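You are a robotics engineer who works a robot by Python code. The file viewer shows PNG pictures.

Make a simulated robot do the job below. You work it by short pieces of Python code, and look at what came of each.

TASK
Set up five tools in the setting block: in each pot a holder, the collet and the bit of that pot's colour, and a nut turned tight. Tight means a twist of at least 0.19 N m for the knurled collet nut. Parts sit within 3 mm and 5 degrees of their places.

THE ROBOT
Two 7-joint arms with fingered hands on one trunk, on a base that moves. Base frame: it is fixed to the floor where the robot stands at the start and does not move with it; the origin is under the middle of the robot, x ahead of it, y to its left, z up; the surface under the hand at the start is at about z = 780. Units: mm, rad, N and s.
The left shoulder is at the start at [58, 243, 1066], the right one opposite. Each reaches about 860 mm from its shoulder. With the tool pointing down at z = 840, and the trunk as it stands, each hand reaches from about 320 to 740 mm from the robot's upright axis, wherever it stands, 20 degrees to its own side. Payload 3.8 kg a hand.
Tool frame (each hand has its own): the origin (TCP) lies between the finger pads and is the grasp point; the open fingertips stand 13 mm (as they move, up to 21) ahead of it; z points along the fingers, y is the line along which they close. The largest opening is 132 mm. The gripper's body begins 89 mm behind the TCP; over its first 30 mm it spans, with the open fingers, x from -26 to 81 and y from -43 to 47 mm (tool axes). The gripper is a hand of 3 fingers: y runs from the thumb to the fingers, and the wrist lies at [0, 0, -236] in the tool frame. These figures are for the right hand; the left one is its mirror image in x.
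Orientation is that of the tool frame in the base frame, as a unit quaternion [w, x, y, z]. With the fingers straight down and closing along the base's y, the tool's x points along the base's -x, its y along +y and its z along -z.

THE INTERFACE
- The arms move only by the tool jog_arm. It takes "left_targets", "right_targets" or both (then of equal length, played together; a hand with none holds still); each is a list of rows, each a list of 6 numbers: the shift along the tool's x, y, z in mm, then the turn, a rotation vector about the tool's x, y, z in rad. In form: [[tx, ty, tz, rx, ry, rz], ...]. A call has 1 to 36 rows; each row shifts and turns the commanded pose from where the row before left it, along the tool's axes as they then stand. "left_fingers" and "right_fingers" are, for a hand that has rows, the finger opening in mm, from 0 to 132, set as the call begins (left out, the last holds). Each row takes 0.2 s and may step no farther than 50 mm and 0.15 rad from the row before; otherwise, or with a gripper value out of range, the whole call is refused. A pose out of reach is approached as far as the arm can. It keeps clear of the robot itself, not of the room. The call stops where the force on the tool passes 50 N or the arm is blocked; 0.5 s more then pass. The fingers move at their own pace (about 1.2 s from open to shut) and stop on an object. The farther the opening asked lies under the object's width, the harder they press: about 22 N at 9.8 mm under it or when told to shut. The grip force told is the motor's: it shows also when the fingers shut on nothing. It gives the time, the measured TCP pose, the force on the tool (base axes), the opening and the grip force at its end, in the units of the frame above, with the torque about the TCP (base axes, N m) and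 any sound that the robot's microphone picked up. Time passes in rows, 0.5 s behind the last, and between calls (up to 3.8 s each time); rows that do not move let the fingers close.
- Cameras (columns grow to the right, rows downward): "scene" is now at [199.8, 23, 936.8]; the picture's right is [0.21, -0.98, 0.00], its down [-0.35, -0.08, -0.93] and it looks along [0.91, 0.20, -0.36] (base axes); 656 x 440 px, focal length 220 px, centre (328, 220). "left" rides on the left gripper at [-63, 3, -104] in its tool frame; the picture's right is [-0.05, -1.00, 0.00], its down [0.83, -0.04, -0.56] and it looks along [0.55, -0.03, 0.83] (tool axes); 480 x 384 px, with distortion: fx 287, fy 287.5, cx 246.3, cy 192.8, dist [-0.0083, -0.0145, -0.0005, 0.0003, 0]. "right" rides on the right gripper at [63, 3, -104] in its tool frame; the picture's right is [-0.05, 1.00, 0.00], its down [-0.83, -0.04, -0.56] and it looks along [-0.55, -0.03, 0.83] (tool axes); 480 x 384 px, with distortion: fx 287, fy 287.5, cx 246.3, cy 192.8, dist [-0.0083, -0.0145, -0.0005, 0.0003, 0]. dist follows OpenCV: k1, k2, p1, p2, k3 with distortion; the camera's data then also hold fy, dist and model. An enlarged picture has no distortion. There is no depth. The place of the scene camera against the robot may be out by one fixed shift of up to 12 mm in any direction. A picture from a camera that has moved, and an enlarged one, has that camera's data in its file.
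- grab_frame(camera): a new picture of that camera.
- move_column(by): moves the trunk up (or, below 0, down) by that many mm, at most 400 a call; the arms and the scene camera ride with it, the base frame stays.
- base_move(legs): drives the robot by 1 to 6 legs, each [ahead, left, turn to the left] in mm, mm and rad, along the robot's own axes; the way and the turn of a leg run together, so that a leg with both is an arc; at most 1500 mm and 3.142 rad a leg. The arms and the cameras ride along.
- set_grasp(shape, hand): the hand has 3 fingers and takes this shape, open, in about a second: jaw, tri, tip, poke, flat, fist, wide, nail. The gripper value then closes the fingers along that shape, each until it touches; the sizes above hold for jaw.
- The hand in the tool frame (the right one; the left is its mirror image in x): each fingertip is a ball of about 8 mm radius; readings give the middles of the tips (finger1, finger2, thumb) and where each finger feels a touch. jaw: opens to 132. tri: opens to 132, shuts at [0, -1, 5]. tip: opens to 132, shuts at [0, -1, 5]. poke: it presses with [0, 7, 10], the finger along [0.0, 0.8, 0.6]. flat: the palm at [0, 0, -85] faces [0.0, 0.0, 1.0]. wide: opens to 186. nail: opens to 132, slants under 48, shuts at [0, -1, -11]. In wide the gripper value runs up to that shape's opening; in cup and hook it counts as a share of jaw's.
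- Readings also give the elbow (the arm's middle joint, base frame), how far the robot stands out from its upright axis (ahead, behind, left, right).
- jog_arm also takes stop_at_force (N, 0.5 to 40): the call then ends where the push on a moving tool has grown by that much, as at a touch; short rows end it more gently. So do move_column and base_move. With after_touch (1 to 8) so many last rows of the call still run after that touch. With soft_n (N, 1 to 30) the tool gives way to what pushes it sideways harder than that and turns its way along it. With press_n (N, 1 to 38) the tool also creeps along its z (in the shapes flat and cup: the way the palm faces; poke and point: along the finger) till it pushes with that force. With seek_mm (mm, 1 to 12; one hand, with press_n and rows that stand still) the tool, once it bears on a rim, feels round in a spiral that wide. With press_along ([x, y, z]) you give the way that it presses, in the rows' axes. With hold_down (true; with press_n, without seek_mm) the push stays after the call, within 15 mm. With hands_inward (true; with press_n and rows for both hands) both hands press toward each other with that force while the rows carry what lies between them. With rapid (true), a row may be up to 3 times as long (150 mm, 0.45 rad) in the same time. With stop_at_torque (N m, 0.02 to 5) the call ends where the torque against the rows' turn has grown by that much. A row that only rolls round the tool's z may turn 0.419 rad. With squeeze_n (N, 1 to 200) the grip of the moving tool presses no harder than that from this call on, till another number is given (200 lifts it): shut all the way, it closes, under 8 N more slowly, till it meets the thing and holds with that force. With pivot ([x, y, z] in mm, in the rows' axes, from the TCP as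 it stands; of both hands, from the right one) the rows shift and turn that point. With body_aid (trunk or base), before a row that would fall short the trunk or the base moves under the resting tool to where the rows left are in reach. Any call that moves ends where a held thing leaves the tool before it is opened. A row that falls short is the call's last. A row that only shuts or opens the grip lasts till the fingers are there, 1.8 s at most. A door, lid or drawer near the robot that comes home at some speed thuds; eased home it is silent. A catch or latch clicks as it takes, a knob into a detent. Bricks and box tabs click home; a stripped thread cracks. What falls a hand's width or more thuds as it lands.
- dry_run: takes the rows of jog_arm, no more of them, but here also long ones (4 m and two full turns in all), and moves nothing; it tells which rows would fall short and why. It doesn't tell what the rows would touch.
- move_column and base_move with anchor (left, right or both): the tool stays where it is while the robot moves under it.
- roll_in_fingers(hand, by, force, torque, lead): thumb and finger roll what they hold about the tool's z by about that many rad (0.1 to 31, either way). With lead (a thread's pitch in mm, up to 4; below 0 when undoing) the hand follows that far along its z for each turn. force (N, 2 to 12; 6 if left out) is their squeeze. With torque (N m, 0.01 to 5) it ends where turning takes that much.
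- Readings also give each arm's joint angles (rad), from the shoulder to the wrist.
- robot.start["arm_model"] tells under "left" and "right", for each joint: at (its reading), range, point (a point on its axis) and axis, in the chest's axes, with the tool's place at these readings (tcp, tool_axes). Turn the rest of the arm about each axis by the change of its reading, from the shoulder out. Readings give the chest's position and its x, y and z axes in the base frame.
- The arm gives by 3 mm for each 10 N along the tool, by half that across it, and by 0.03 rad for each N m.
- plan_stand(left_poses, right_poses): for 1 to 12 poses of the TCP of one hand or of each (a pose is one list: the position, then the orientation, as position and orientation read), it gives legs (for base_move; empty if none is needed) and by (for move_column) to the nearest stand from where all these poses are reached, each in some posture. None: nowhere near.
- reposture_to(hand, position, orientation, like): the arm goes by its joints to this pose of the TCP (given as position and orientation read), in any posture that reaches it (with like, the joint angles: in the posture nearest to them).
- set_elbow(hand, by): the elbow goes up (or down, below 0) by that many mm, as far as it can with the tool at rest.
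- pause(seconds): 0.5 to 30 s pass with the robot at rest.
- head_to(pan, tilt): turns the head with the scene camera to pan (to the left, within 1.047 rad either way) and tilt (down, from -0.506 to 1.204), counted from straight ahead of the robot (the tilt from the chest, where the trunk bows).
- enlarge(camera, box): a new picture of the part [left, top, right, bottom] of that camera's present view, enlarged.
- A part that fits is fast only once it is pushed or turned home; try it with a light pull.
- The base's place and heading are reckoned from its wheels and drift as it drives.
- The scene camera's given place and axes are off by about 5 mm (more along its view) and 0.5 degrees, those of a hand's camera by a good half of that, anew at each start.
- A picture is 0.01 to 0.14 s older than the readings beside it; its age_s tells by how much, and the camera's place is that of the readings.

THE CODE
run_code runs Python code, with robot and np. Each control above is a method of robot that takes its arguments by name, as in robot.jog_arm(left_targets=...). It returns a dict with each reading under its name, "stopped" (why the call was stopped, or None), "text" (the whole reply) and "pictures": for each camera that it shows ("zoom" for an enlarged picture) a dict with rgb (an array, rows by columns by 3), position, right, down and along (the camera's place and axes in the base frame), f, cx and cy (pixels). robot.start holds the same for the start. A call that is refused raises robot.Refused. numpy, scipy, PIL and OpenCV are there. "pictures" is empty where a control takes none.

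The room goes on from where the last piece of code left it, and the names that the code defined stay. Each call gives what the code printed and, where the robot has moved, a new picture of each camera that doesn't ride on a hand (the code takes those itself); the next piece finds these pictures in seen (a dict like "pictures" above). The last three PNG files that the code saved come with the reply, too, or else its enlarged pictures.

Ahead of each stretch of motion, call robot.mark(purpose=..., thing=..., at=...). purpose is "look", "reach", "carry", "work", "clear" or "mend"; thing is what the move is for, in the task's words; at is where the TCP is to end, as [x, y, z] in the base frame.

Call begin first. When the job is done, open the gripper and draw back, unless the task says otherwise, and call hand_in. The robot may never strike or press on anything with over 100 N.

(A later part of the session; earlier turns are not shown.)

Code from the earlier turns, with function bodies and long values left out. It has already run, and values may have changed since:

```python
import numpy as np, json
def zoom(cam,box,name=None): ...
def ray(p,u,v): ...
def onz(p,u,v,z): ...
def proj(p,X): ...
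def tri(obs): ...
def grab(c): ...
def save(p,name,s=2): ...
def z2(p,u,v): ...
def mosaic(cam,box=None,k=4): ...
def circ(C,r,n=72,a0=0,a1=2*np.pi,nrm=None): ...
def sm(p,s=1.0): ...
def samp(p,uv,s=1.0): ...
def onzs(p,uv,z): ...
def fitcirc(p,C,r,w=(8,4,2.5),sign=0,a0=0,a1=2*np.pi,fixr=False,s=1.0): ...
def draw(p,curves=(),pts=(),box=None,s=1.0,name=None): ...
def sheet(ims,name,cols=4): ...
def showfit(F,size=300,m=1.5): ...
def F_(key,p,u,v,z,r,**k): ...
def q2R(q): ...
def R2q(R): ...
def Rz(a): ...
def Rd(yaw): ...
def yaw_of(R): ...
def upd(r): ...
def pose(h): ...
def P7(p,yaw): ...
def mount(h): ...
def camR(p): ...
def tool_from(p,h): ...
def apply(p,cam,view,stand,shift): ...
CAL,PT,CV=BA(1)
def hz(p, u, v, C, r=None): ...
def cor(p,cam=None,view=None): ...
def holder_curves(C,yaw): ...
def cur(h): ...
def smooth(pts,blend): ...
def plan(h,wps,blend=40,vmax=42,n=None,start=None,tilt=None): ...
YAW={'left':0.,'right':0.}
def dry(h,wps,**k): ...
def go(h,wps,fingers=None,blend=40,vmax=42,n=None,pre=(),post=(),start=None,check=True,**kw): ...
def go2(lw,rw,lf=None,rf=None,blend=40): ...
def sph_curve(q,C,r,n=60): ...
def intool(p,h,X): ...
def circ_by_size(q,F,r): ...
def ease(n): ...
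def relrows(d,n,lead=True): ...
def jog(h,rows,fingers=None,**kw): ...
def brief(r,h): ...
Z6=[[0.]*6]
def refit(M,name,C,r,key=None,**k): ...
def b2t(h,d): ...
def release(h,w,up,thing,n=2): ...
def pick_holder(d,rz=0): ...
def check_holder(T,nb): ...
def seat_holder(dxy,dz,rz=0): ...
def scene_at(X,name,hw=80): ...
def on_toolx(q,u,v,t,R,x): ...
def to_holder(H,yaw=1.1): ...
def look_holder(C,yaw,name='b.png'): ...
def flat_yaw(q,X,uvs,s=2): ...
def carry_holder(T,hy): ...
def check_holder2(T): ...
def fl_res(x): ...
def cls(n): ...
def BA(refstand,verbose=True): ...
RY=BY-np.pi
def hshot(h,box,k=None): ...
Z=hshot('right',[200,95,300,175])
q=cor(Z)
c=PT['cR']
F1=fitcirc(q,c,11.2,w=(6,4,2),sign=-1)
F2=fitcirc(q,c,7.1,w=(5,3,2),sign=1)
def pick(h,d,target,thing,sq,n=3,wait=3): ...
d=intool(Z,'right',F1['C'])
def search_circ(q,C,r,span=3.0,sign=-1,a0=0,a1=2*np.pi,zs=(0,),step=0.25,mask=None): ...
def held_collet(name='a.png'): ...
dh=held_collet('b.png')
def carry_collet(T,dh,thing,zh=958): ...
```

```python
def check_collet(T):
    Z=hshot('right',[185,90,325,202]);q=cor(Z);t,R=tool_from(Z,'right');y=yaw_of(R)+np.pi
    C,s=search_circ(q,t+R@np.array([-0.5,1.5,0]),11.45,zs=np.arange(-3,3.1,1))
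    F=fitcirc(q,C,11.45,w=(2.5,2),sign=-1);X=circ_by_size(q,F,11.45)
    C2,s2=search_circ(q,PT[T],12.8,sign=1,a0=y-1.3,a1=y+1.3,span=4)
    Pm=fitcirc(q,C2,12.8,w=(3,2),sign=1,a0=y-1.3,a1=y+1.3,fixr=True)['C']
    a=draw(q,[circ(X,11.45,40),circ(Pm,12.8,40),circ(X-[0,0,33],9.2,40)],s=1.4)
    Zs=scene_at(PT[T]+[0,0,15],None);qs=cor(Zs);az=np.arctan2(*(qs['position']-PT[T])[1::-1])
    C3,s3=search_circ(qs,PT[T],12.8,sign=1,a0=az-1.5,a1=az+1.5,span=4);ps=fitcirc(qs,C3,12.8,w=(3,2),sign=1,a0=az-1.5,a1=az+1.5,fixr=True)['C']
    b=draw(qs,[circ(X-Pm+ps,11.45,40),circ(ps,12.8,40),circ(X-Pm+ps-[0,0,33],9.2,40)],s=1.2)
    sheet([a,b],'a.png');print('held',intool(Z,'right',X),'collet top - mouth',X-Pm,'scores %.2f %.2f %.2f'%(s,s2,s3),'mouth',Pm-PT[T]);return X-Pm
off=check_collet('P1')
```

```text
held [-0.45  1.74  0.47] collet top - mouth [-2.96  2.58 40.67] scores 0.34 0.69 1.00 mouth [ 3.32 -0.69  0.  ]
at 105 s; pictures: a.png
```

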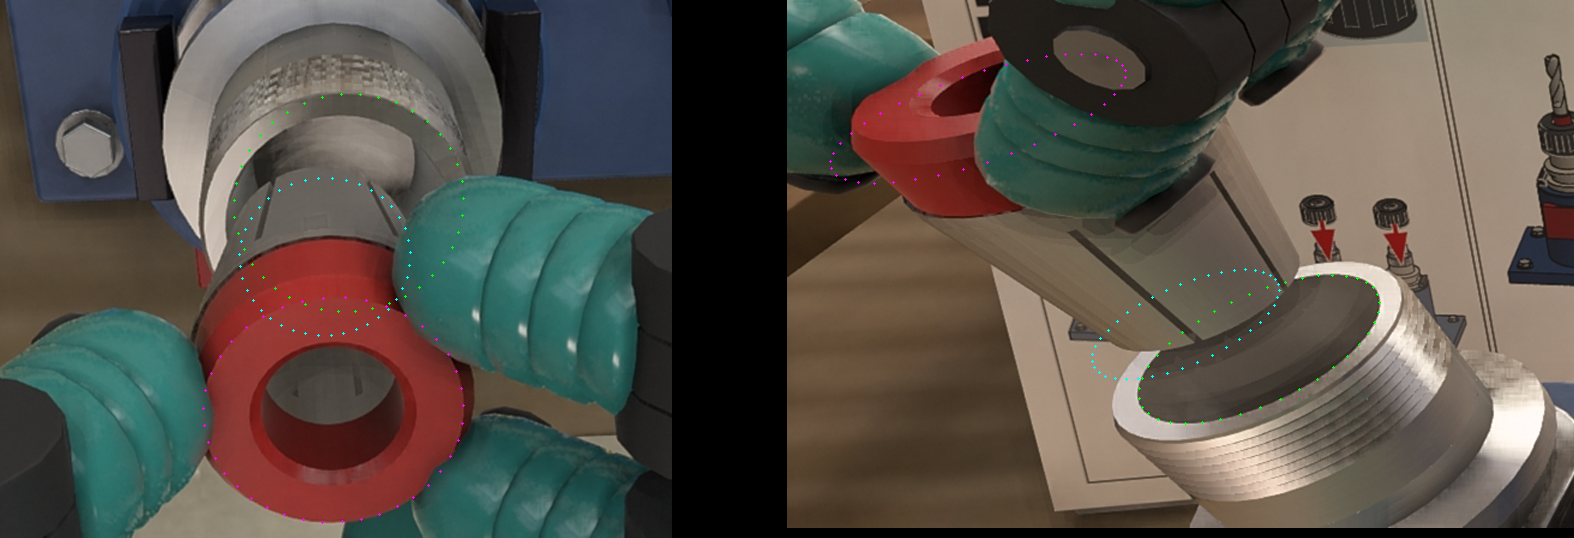

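```python
def lower(h,dxy,fast,slow,f,step=2.5,n=2):
    if fast>0 or np.hypot(*dxy)>0: jog(h,relrows(b2t(h,[dxy[0],dxy[1],-fast]),n))
    return jog(h,[[0,0,step,0,0,0]]*int(np.ceil(slow/step)),stop_at_force=f)
r=lower('right',[0.3,-0.6],24,12.5,3)
Zs=scene_at(PT['P1']+[0,0,5],'a.png');zoom('right',[185,110,325,222],'b.png');
```

```text
right t 105.3 pos [347.4 333.6 934.6] yaw -3.020 lean [0.002, -0.002] F [-0.2, 0.5, -1.2] M [0.02, -0.03, 0.04] w 17.8 gf 7.8 stopped None
   | right_touch: [[6.7, 11.3, 5.4], [-8.9, 11.5, 5.0], [0.1, -10.3, 4.6]]
right t 106.6 pos [346.4 334.1 929.2] yaw -3.020 lean [0.002, -0.002] F [0.2, -0.1, 0.7] M [0.0, 0.03, 0.07] w 17.9 gf 8.1 stopped stopped in row 4 (right hand): the force on the tool changed by as much as was asked; the commanded pose now lies on the row's line, as far along as the tool got
   | right_touch: [[6.6, 10.7, 5.1], [-8.6, 12.4, 5.4], [-0.2, -10.8, 4.3]]
   | stopped in row 4 (right hand): the force on the tool changed by as much as was asked; the commanded pose now lies on the row's line, as far along as the tool got
at 107 s; pictures: scene, a.png, b.png
```

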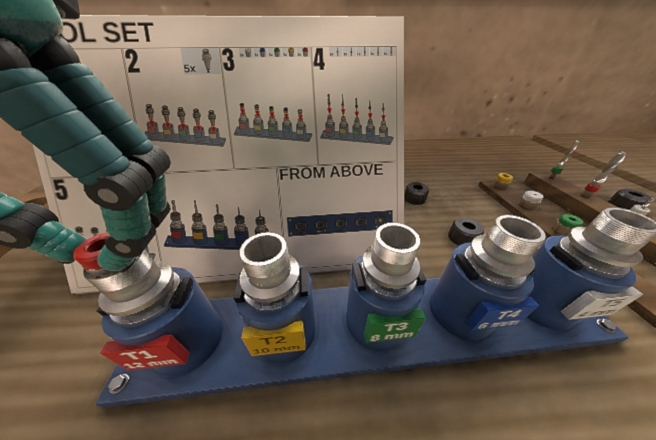

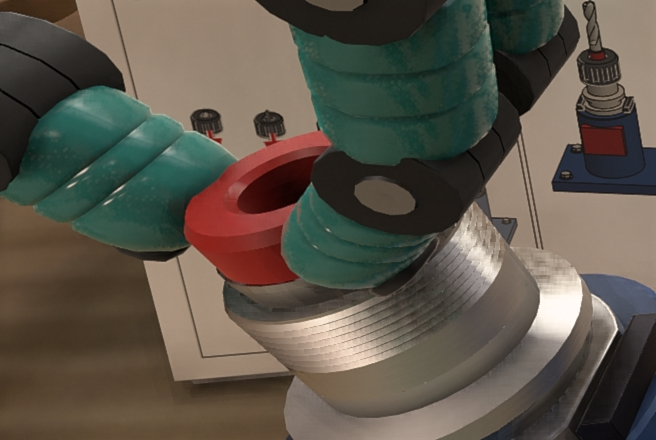

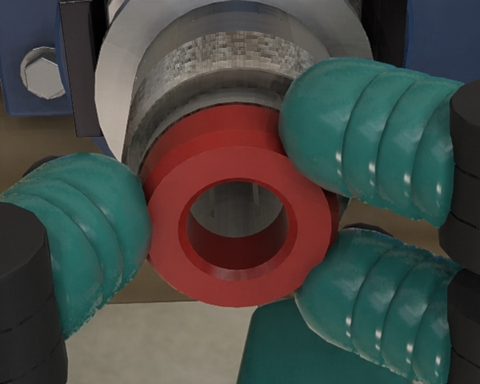

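```python
release('right',42,28,'red collet')
def seated_collet(T,name='b.png'):
    Zs=scene_at(PT[T]+[0,0,5],None);qs=cor(Zs)
    Z=hshot('right',[185,85,325,197]);q=cor(Z)
    C,s=search_circ(q,PT[T]+[0,0,10],11.45,span=4,zs=np.arange(-2,2.1,1),step=.4)
    F=fitcirc(q,C,11.45,w=(2.5,2),sign=-1);X=circ_by_size(q,F,11.45);print('seated top',X-PT[T],'score %.2f'%s)
    sheet([draw(q,[circ(X,11.45,40)],s=1.3),draw(qs,s=1.15)],name)
seated_collet('P1')
def to_collet(n,thing):
    G=PT[n]-Rd(RY)@np.array([0,1.2,0])+[0.5,0,0];p0,_=pose('right')
    robot.mark(purpose='reach',thing=thing,at=[G[0],G[1],821])
    wps=([[400,-95,962,RY]] if p0[1]>0 else [])+[[G[0],G[1],940,RY],[G[0],G[1],850,RY]]
    go('right',wps,blend=60,vmax=46)
    Z=hshot('right',[200,95,300,175]);q=cor(Z)
    C,s=search_circ(q,PT[n],11.45,span=4,step=.3);F=fitcirc(q,C,11.45,w=(2.5,2),sign=-1);d=intool(Z,'right',F['C'])
    print('collet',F['C'],F['r'],'score %.2f'%s,'in tool',d);draw(q,[circ(F['C'],F['r'],40)],s=1.3,name='a.png');return d
d=to_collet('cY','yellow collet')
```

```text
right t 108.5 pos [347.  333.9 957.6] yaw -3.020 lean [0.002, -0.002] F [0.3, -0.7, -0.4] M [0.01, 0.01, -0.04] w 42.1 gf 0.0 stopped None
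seated top [-1.01  1.07 14.28] score 0.63
right t 112.4 pos [ 643.6 -150.   849.1] yaw -3.034 lean [0.002, 0.006] F [0.6, 0.5, 0.5] M [-0.03, -0.01, -0.01] w 42.1 gf 0.1 stopped None
collet [ 645.56 -152.25  821.3 ] 11.350377283500544 score 0.90 in tool [ 2.86  1.16 27.65]
at 112 s; pictures: scene, b.png, a.png
```

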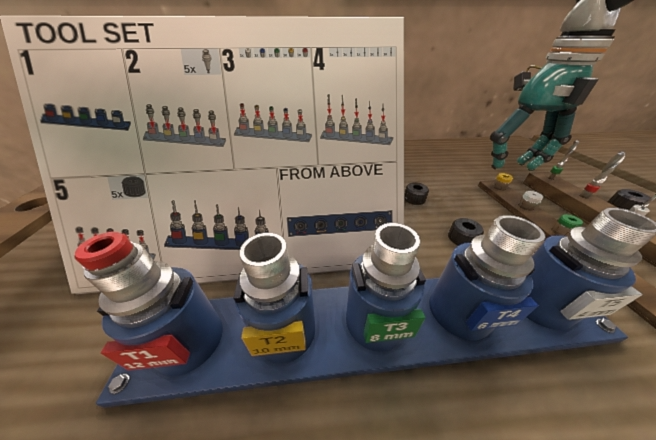

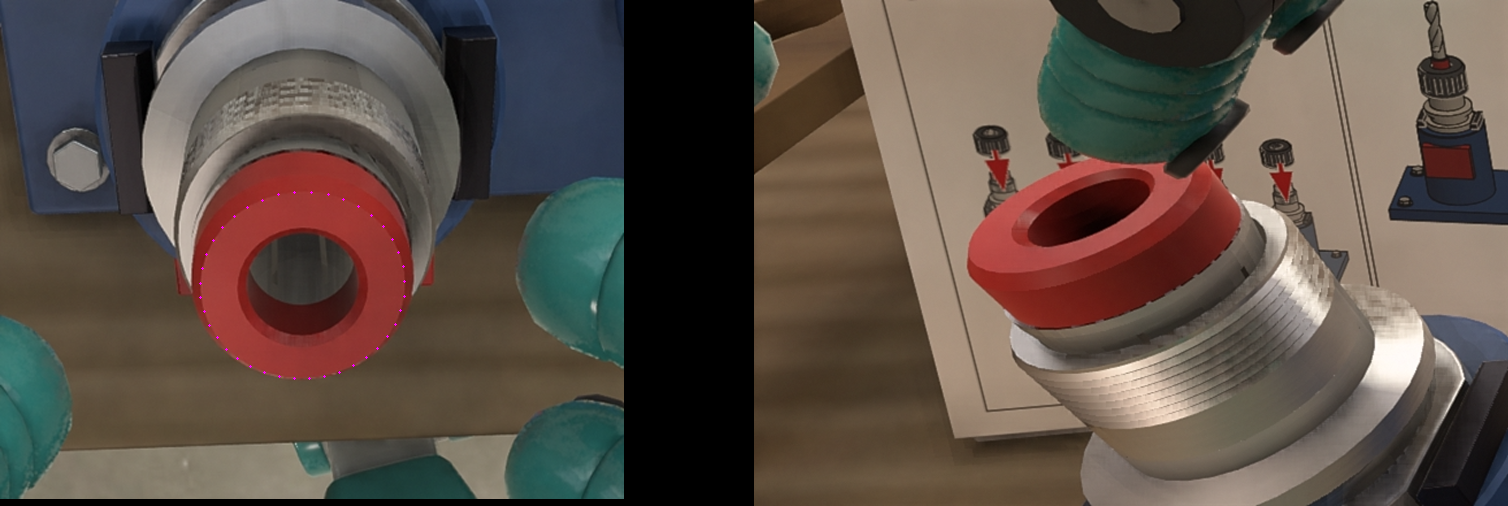

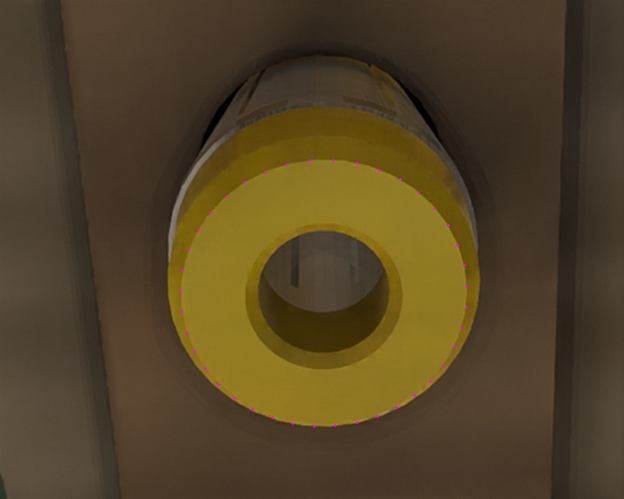

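```python
def held_collet(name=None):
    Z=hshot('right',[185,120,305,216]);q=cor(Z);t,R=tool_from(Z,'right')
    C,s=search_circ(q,t+R@np.array([0,1,0]),11.4,zs=np.arange(-2,2.1,1),step=.3)
    F=fitcirc(q,C,11.4,w=(2.5,2),sign=-1);X=circ_by_size(q,F,11.4);d=intool(Z,'right',X)
    print('held at',d,'score %.2f'%s,F['err'],F['n'])
    if name:draw(q,[circ(X,11.4,40)],s=1.2,name=name)
    return d
def three(r,h='right'):
    t=r.get(h+'_touch');ok=t is not None and not any(isinstance(x,str) or x is None for x in t) and '-,' not in str(t)
    l=[l for l in r['text'].split('\n') if l.startswith(h+'_touch')]
    return bool(l) and l[0].count('[')==4
def mouth(q,T,az,hw):
    best=(-9,None)
    C,s=search_circ(q,PT[T],12.8,sign=1,a0=az-hw,a1=az+hw,span=2.2)
    return fitcirc(q,C,12.8,w=(3,2),sign=1,a0=az-hw,a1=az+hw,fixr=True)['C'],s
def check_collet(T):
    Z=hshot('right',[185,90,325,202]);q=cor(Z);t,R=tool_from(Z,'right');y=yaw_of(R)+np.pi
    C,s=search_circ(q,t+R@np.array([-0.5,1.5,0]),11.4,zs=np.arange(-2,2.1,1),step=.3)
    F=fitcirc(q,C,11.4,w=(2.5,2),sign=-1);X=circ_by_size(q,F,11.4)
    Pm,s2=mouth(q,T,y,1.3)
    a=draw(q,[circ(X,11.4,40),circ(Pm,12.8,40),circ(X-[0,0,33],9.2,40)],s=1.4)
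    Zs=scene_at(PT[T]+[0,0,15],None);qs=cor(Zs);az=np.arctan2(*(qs['position']-PT[T])[1::-1])
    C3,s3=search_circ(qs,PT[T],12.8,sign=1,a0=az-1.5,a1=az+1.5,span=4);ps=fitcirc(qs,C3,12.8,w=(3,2),sign=1,a0=az-1.5,a1=az+1.5,fixr=True)['C']
    b=draw(qs,[circ(X-Pm+ps,11.4,40),circ(ps,12.8,40),circ(X-Pm+ps-[0,0,33],9.2,40)],s=1.2)
    sheet([a,b],'a.png');print('held',intool(Z,'right',X),'collet top - mouth',X-Pm,'scores %.2f %.2f %.2f'%(s,s2,s3),'mouth',Pm-PT[T]);return X-Pm
def carry_collet(T,dh,thing,zh=957):
    G=PT[T]-Rd(RY)@np.array([dh[0],dh[1],0]);p0,_=cur('right')
    robot.mark(purpose='carry',thing=thing,at=[G[0],G[1],929])
    wps=[[p0[0],p0[1],915,RY]]+([[400,-90,978,RY]] if T!='P5' else [])+[[G[0],G[1],978,RY],[G[0],G[1],zh,RY]]
    go('right',wps,blend=[55,45,18] if T!='P5' else [55,18],vmax=42)
r=pick('right',d,[0,1.5,0],'yellow collet',8)
dh=held_collet('b.png')
if three(r):
    carry_collet('P2',dh,'yellow collet');off=check_collet('P2')
```

```text
right t 113.4 pos [ 645.8 -150.1  820.1] yaw -3.034 lean [0.002, 0.006] F [-0.3, -0.1, 0.1] M [0.01, 0.0, 0.0] w 42.1 gf 0.0 stopped None
right t 115.3 pos [ 645.9 -150.   820.6] yaw -3.034 lean [0.002, 0.006] F [0.0, -0.1, 0.7] M [-0.01, 0.02, 0.04] w 17.8 gf 6.0 stopped None
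   | right_touch: [[6.6, 12.5, 6.3], [-9.4, 13.2, 5.7], [-1.0, -10.0, 6.1]]
[[12.3, 16.9, 4.4], [-12.2, 19.3, 5.7], [0.6, -15.9, 3.8]]
held at [-0.74  2.86  1.06] score 0.72 0.22557159340231264 67
right t 116.3 pos [ 647.9 -149.7  862.8] yaw -3.031 lean [0.008, 0.008] F [-0.3, 0.6, 0.2] M [0.01, 0.03, 0.04] w 3.5 gf 0.1 stopped stopped in row 3 (right hand): the held thing left the tool; the commanded pose is now the measured one
   | stopped in row 3 (right hand): the held thing left the tool; the commanded pose is now the measured one
held [ 2.34 -0.88 -2.05] collet top - mouth [ 293.17 -382.12  -53.14] scores 0.16 0.00 1.00 mouth [-2.2 -2.2  0. ]
at 116 s; pictures: scene, b.png, a.png
```

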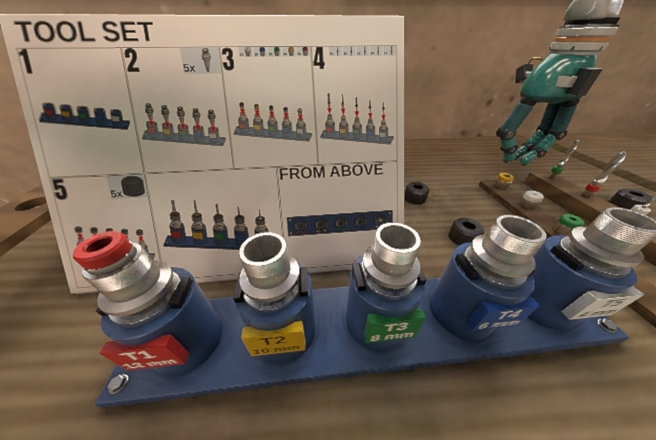

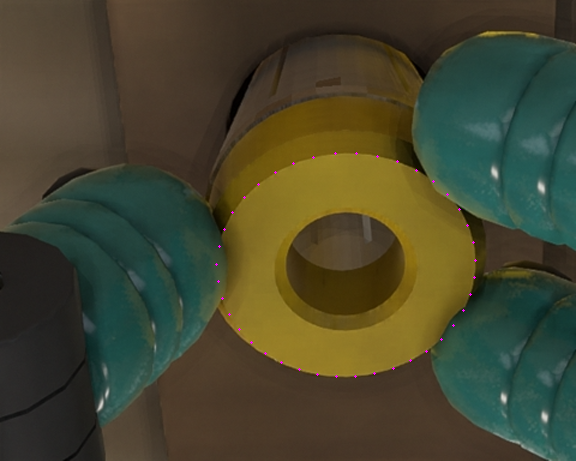

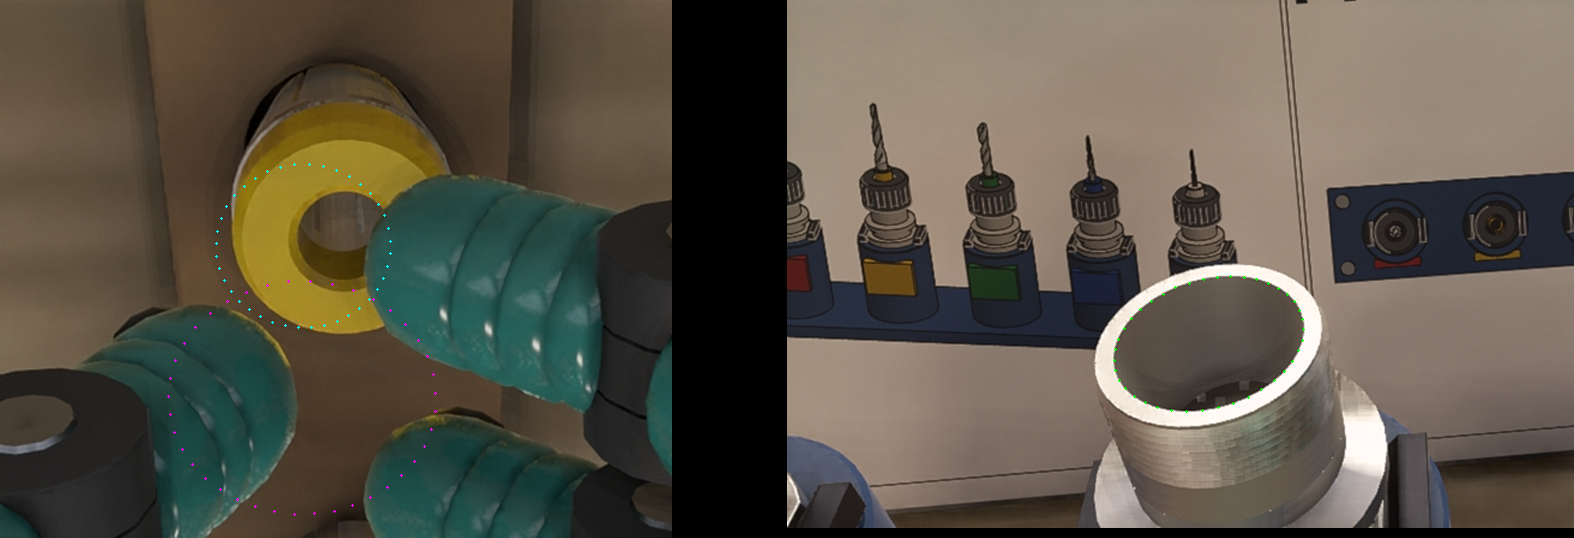

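```python
YAW['right']=RY
robot.mark(purpose='mend',thing='yellow collet',at=[646,-150,850])
jog('right',relrows([-1.5,0,13],3),fingers=42)
def meas_collet(n):
    Z=hshot('right',[200,95,300,175]);q=cor(Z)
    C,s=search_circ(q,PT[n],11.4,span=4,step=.3);F=fitcirc(q,C,11.4,w=(2.5,2),sign=-1);d=intool(Z,'right',F['C']);d2=intool(Z,'right',circ_by_size(q,F,11.4))
    print('collet',F['C'],F['r'],'score %.2f'%s,'in tool',d,d2);draw(q,[circ(F['C'],F['r'],40)],s=1.3,name='a.png');return (d+d2)/2
d=meas_collet('cY')
Zs=scene_at(PT['cY']+[0,0,15],'b.png',55)
Zs=scene_at(PT['P1']+[0,0,5],'c.png',55);qs=cor(Zs)
C,s=search_circ(qs,PT['P1']+[0,0,12],11.4,span=4,step=.3);F=fitcirc(qs,C,11.4,w=(2.5,2),sign=-1);print(circ_by_size(qs,F,11.4)-PT['P1'],F['r'],F['err'])
```

```text
right t 117.3 pos [ 644.4 -150.2  847.2] yaw -3.029 lean [0.006, 0.006] F [-0.7, -0.1, -0.7] M [-0.03, 0.0, 0.0] w 41.3 gf 0.0 stopped None
collet [ 644.05 -152.23  821.3 ] 11.455742862244216 score 0.90 in tool [ 1.19  3.45 27.7 ] [ 1.48  3.44 27.06]
[ 0.31  0.6  14.22] 11.66432451626704 0.19315801166017632
at 117 s; pictures: scene, a.png, b.png, c.png
```

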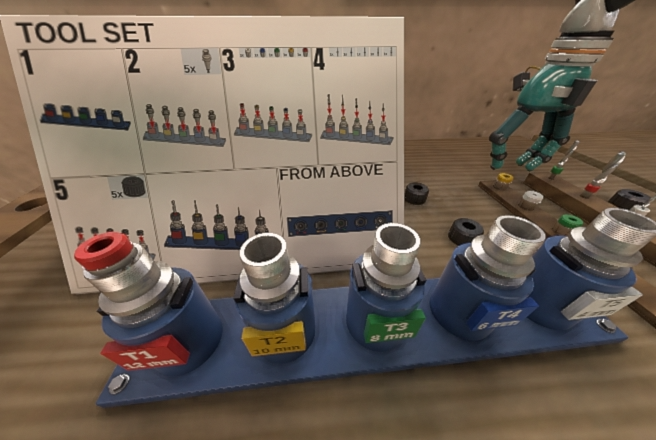

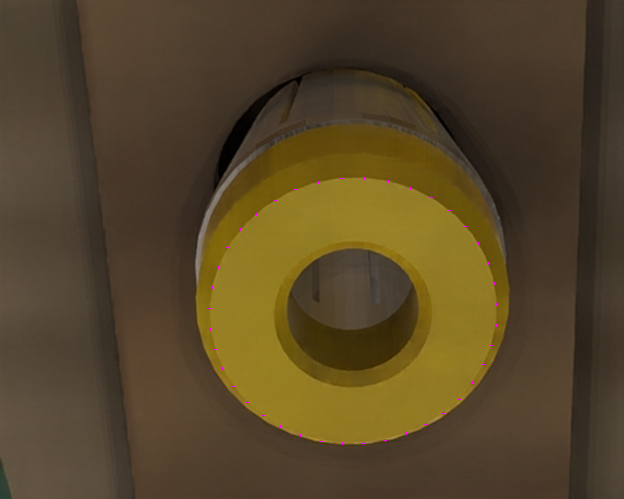

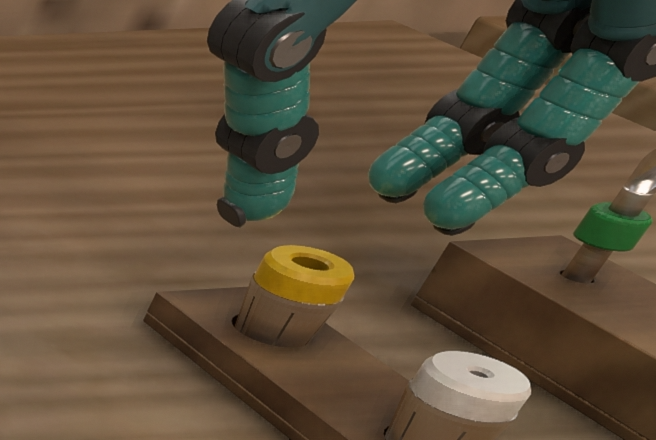

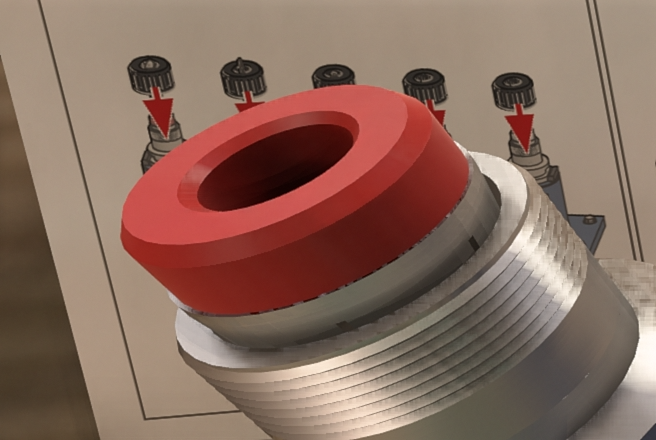

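```python
p,R=pose('right');s=d-np.array([0.4,1.5,-2.3])
robot.mark(purpose='mend',thing='yellow collet',at=(p+R@s).tolist())
jog('right',relrows(s,3));r=jog('right',Z6*6,fingers=0,squeeze_n=12);print(r['right_fingertips'])
dh=held_collet('b.png')
```

```text
right t 118.4 pos [ 645.4 -150.9  818.9] yaw -3.029 lean [0.006, 0.006] F [0.2, 0.3, 1.0] M [0.01, -0.02, 0.01] w 41.3 gf 0.0 stopped None
right t 120.8 pos [ 645.  -151.1  817.4] yaw -3.029 lean [0.006, 0.006] F [0.8, -0.1, -0.5] M [-0.01, -0.04, 0.02] w 16.2 gf 10.3 stopped None
   | right_touch: [[6.7, 10.6, 5.5], [-9.7, 12.7, 5.6], [-0.4, -10.7, 4.1]]
[[12.4, 15.1, 5.4], [-12.0, 18.1, 4.5], [0.0, -16.1, 4.9]]
held at [-1.33  2.63 -2.67] score 0.92 0.5000590385355362 76
at 121 s; pictures: scene, b.png
```

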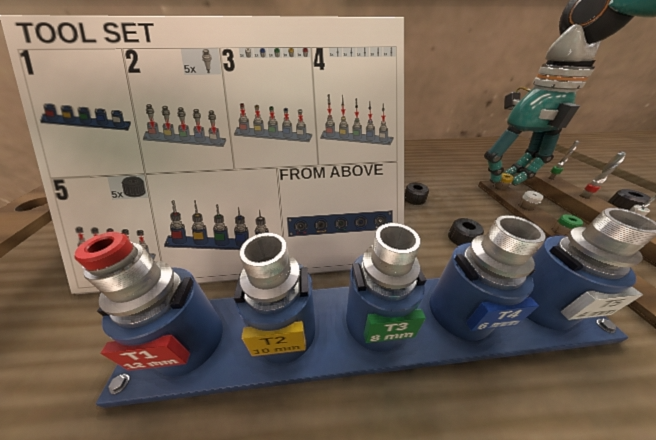

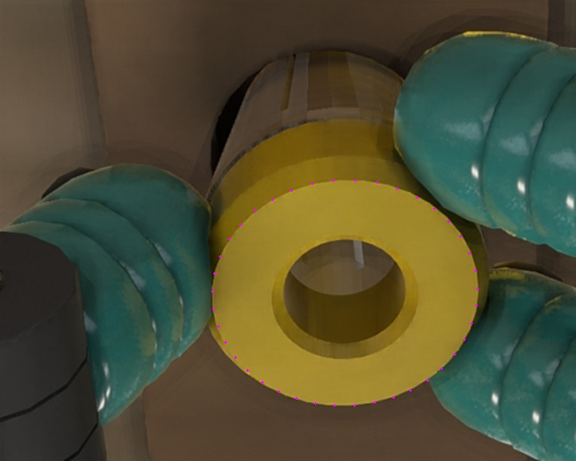

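```python
def lift_go(h,wps,steps=(3,7,13),**k):
    p0,R0_=cur(h);pre=[[*[float(v) for v in R0_.T@np.array([0,0,s])],0.,0.,0.] for s in steps]
    return go(h,wps(p0),pre=pre,start=(p0+[0,0,sum(steps)],R0_),**k)
def carry_collet(T,dh,thing,zh=955):
    G=PT[T]-Rd(RY)@np.array([dh[0],dh[1],0])
    robot.mark(purpose='carry',thing=thing,at=[G[0],G[1],928])
    f=lambda p0:[[p0[0],p0[1],915,RY]]+([[400,-90,976,RY]] if T!='P5' else [])+[[G[0],G[1],976,RY],[G[0],G[1],zh,RY]]
    return lift_go('right',f,blend=[50,45,18] if T!='P5' else [50,18],vmax=42)
r=carry_collet('P2',dh,'yellow collet')
if r['stopped'] is None: off=check_collet('P2')
```

```text
right t 125.4 pos [358.7 241.6 955.8] yaw -3.023 lean [-0.004, -0.0] F [-0.2, 0.1, -1.1] M [0.05, -0.02, -0.01] w 15.8 gf 11.9 stopped None
   | right_touch: [[8.9, 11.5, 4.4], [-9.1, 11.9, 5.4], [0.8, -9.9, 3.9]]
held [-0.6   2.82 -2.83] collet top - mouth [-1.58  2.61 40.4 ] scores 0.48 0.73 1.00 mouth [ 1.75 -1.04  0.  ]
at 125 s; pictures: scene, a.png
```

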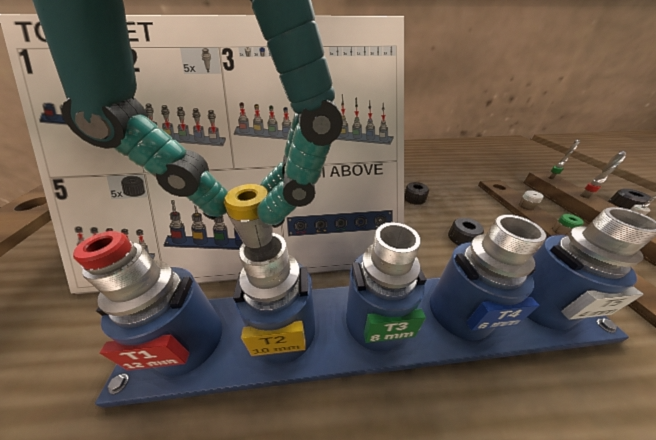

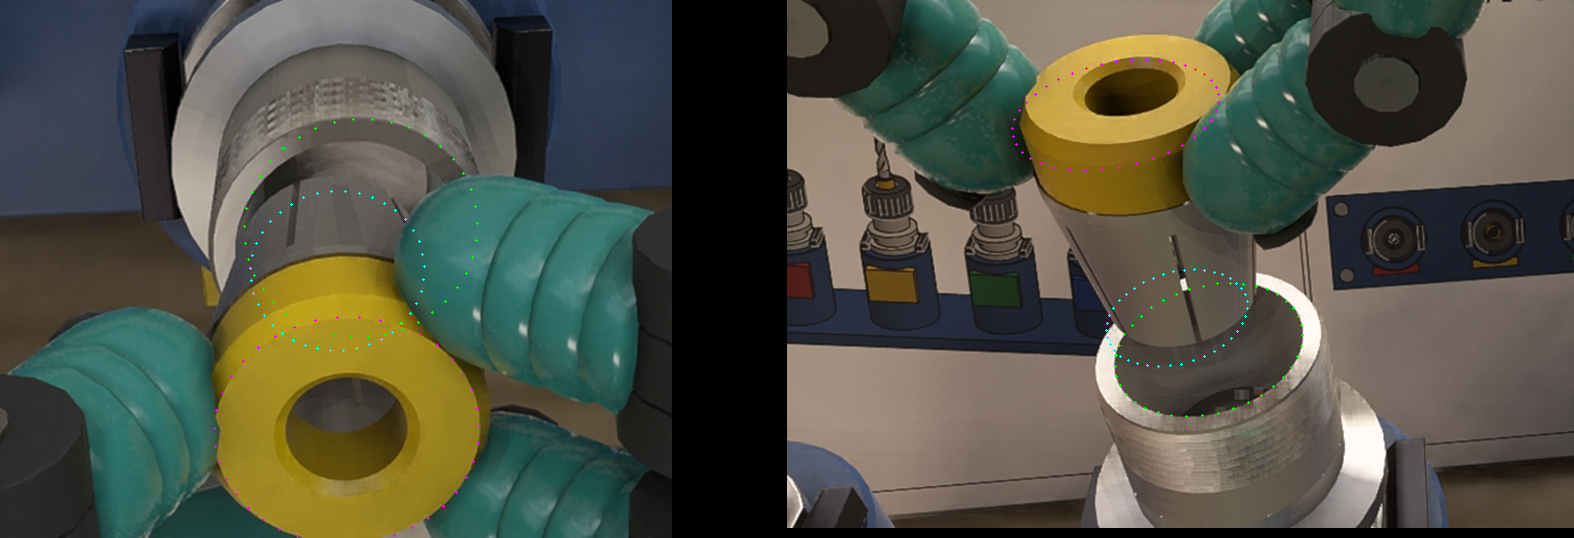

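```python
def search_multi(q,C,rings,span=3.0,step=0.25,a0=0,a1=2*np.pi):
    """rings: (radius, dz, sign); joint search for concentric circles"""
    o=q['position'];U=circ([0,0,0],1,60,a0,a1);g=np.arange(-span,span+.01,step);G=np.array([[x,y,0] for x in g for y in g])+np.array(C)
    e=1.6*np.linalg.norm(np.array(C)-o)/q['f'];S=0
    for r,dz,sign in rings:
        f=lambda rr:samp(q,proj(q,(G[:,None]+U*rr+[0,0,dz]).reshape(-1,3)).reshape(len(G),-1,2))
        D=f(r+e)-f(r-e);S=S+(np.tanh(sign*D.sum(2)/25) if sign else np.tanh(np.linalg.norm(D,axis=2)/15)).mean(1)
    k=S.argmax();return G[k],S[k]/len(rings)
def mouth(q,T,az,hw):
    return search_multi(q,PT[T],[(12.8,0,0),(15.3,0,0)],span=3,step=.2,a0=az-hw,a1=az+hw)
off=check_collet('P2')
assert np.hypot(*off[:2])<2.5
r=lower('right',-off[:2]-[0.4,0],off[2]-18,10,3)
Zs=scene_at(PT['P2']+[0,0,5],'c.png',55)
```

```text
held [-0.56  2.81 -2.89] collet top - mouth [ 0.8   1.59 40.45] scores 0.49 0.84 1.00 mouth [-0.6  0.   0. ]
right t 126.2 pos [357.5 238.8 932. ] yaw -3.023 lean [-0.004, -0.0] F [0.7, -0.1, 0.2] M [0.02, 0.01, 0.01] w 15.8 gf 12.1 stopped None
   | right_touch: [[8.5, 11.0, 5.3], [-9.0, 12.0, 5.2], [1.1, -9.6, 3.9]]
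right t 127.4 pos [357.3 238.3 928.7] yaw -3.023 lean [-0.004, -0.0] F [-1.1, -1.6, 0.0] M [0.02, 0.0, -0.03] w 15.9 gf 11.7 stopped stopped in row 4 (right hand): the force on the tool changed by as much as was asked; the commanded pose now lies on the row's line, as far along as the tool got
   | right_touch: [[8.0, 10.4, 5.5], [-9.0, 12.4, 6.3], [1.9, -11.0, 3.3]]
   | stopped in row 4 (right hand): the force on the tool changed by as much as was asked; the commanded pose now lies on the row's line, as far along as the tool got
at 127 s; pictures: scene, a.png, c.png
```

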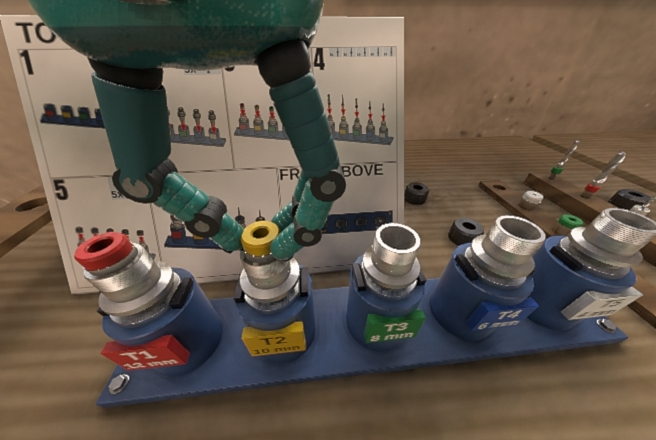

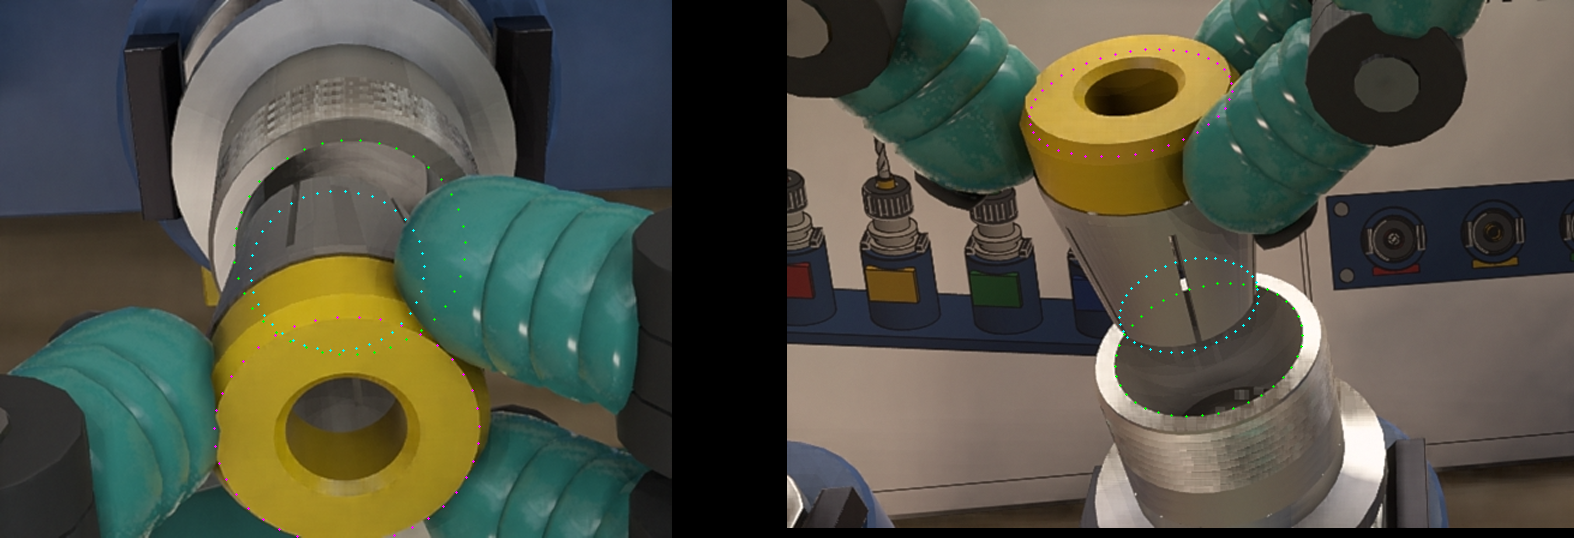

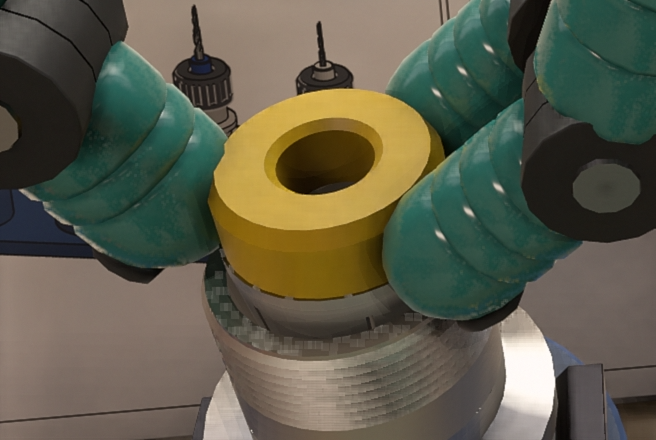

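```python
def to_collet(n,thing):
    G=PT[n]-Rd(RY)@np.array([0,1.5,0])+[0.5,0,0];p0,_=pose('right')
    robot.mark(purpose='reach',thing=thing,at=[G[0],G[1],819])
    wps=([[400,-95,962,RY]] if p0[1]>0 else [])+[[G[0],G[1],945,RY],[G[0],G[1],848,RY]]
    go('right',wps,blend=60,vmax=46)
    return meas_collet(n)
def do_collet(n,T,thing):
    d=to_collet(n,thing)
    if np.hypot(d[0],d[1]-1.5)>4.5: raise RuntimeError('far off')
    r=pick('right',d,[0.4,1.8,-2.3],thing,12,wait=6);dh=held_collet('b.png')
    if not three(r): raise RuntimeError('grip')
    r=carry_collet(T,dh,thing)
    if r['stopped'] is None: return check_collet(T)
release('right',42,28,'yellow collet')
Zs=scene_at(PT['P2']+[0,0,5],'c.png',55)
off=do_collet('cG','P3','green collet')
```

```text
right t 129.3 pos [359.4 238.7 955.5] yaw -3.023 lean [-0.004, 0.002] F [-0.3, -0.1, 0.4] M [0.02, -0.02, 0.0] w 41.5 gf 0.1 stopped None
right t 132.6 pos [ 509.5 -166.   848.8] yaw -3.031 lean [0.004, -0.002] F [0.7, 0.7, 0.2] M [-0.01, -0.01, 0.02] w 41.5 gf 0.1 stopped None
collet [ 509.31 -166.55  821.3 ] 11.345726708404545 score 0.78 in tool [ 1.09  0.78 28.06] [ 0.8   0.78 28.7 ]
right t 133.6 pos [ 511.2 -164.6  817.9] yaw -3.031 lean [0.004, -0.002] F [-0.7, 0.1, 0.1] M [0.01, -0.01, 0.02] w 41.5 gf 0.0 stopped None
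right t 136.1 pos [ 511.2 -164.8  818. ] yaw -3.031 lean [0.004, -0.002] F [1.2, 1.0, 0.0] M [0.0, -0.01, 0.03] w 16.0 gf 10.7 stopped None
   | right_touch: [[7.1, 10.7, 4.7], [-10.1, 12.0, 6.1], [-1.0, -11.1, 4.0]]
[[12.3, 14.0, 5.4], [-11.0, 16.8, 6.0], [-0.4, -16.6, 4.1]]
held at [-1.2   1.75 -1.92] score 0.74 0.26455525058546997 83
right t 139.8 pos [367.3 144.6 955.5] yaw -3.021 lean [-0.002, -0.002] F [0.4, 0.7, -1.7] M [0.02, -0.03, 0.01] w 15.5 gf 11.8 stopped None
   | right_touch: [[7.0, 10.8, 4.2], [-10.7, 12.4, 5.3], [-1.1, -11.3, 4.3]]
held [-1.84  1.93 -0.57] collet top - mouth [-4.01  0.03 39.06] scores 0.37 0.81 1.00 mouth [ 1.  -0.2  0. ]
at 140 s; pictures: scene, c.png, b.png, a.png
```

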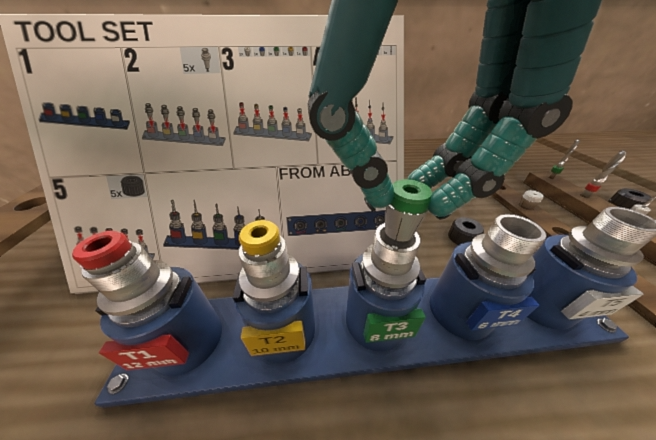

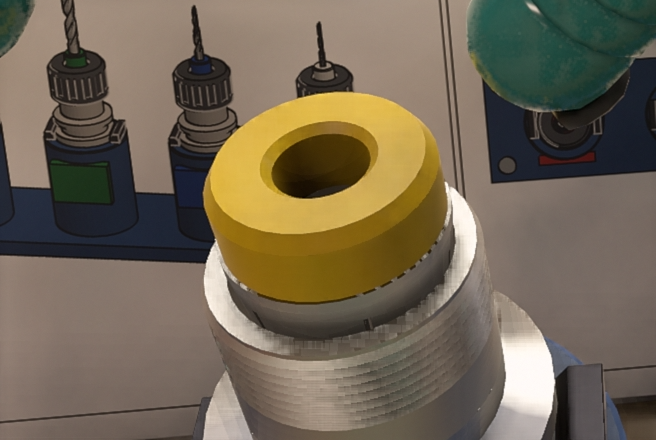

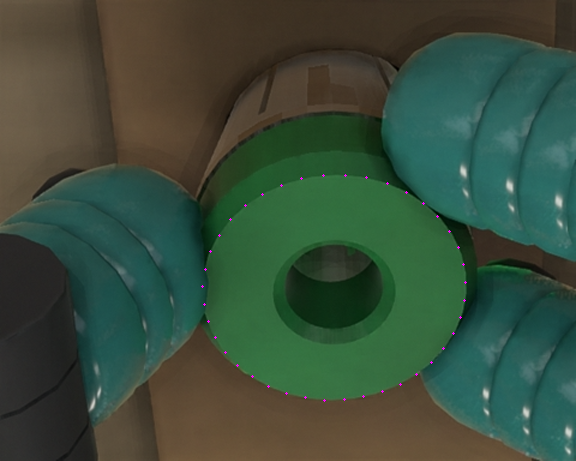

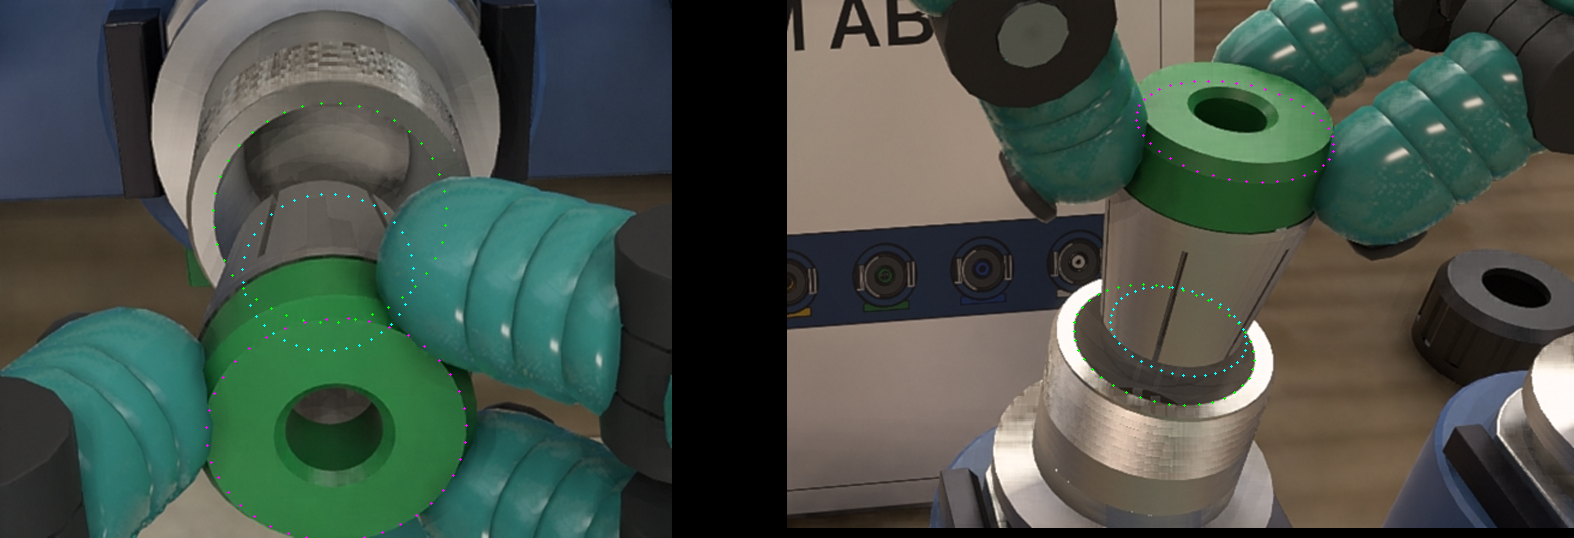

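```python
r=lower('right',[2.5,0],22,10,3)
assert r['stopped'] and r['right_position'][2]<931
release('right',42,28,'green collet')
Zs=scene_at(PT['P3']+[0,0,5],'c.png',55)
off=do_collet('cB','P4','blue collet')
```

```text
right t 140.6 pos [369.8 144.5 933.6] yaw -3.021 lean [-0.002, -0.002] F [-0.1, -0.6, -1.0] M [-0.01, 0.01, 0.02] w 15.5 gf 12.3 stopped None
   | right_touch: [[7.5, 9.9, 4.8], [-10.0, 11.8, 5.2], [-1.1, -10.9, 3.6]]
right t 142.0 pos [369.8 144.9 927.5] yaw -3.021 lean [-0.002, -0.002] F [0.1, -0.8, -0.6] M [0.0, 0.0, 0.01] w 15.4 gf 11.9 stopped stopped in row 4 (right hand): the force on the tool changed by as much as was asked; the commanded pose now lies on the row's line, as far along as the tool got
   | right_touch: [[7.4, 9.9, 4.8], [-9.9, 11.8, 6.1], [-0.8, -11.2, 3.5]]
   | stopped in row 4 (right hand): the force on the tool changed by as much as was asked; the commanded pose now lies on the row's line, as far along as the tool got
right t 143.8 pos [369.6 143.5 955.6] yaw -3.021 lean [-0.002, -0.002] F [0.2, -0.2, -1.0] M [0.02, -0.02, 0.03] w 41.4 gf 0.1 stopped None
right t 146.3 pos [ 376.7 -181.1  846.1] yaw -3.029 lean [0.002, 0.004] F [-0.3, -0.2, 0.5] M [0.0, -0.06, -0.04] w 41.4 gf 0.0 stopped None
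collet [ 375.15 -182.53  821.3 ] 11.262026959946317 score 0.74 in tool [-0.01  3.14 24.69] [-0.76  3.15 26.27]
right t 147.3 pos [ 375.5 -182.1  820.7] yaw -3.029 lean [0.004, 0.004] F [0.0, -1.0, 0.1] M [0.02, 0.01, -0.03] w 41.4 gf 0.0 stopped None
right t 149.4 pos [ 375.3 -182.3  820.5] yaw -3.029 lean [0.004, 0.004] F [-0.9, 1.5, 0.5] M [-0.01, 0.0, 0.01] w 16.9 gf 8.1 stopped None
   | right_touch: [[6.9, 12.5, 5.2], [-8.6, 13.7, 4.2], [0.3, -9.9, 4.7]]
[[11.8, 16.7, 5.4], [-12.1, 17.0, 5.1], [0.0, -16.0, 4.2]]
held at [ 0.5   2.76 -1.02] score 0.62 0.38239492472381376 64
right t 152.5 pos [379.3  52.3 951.1] yaw -3.021 lean [-0.004, -0.006] F [-0.1, 0.2, -1.1] M [0.01, 0.03, 0.0] w 16.3 gf 11.6 stopped None
   | right_touch: [[7.6, 12.4, 4.7], [-7.2, 13.3, 4.5], [-0.2, -9.8, 4.0]]
held [-0.82  2.95  0.96] collet top - mouth [-2.08  0.66 35.12] scores 0.27 0.88 1.00 mouth [ 0.6 -0.2  0. ]
at 152 s; pictures: scene, c.png, b.png, a.png
```

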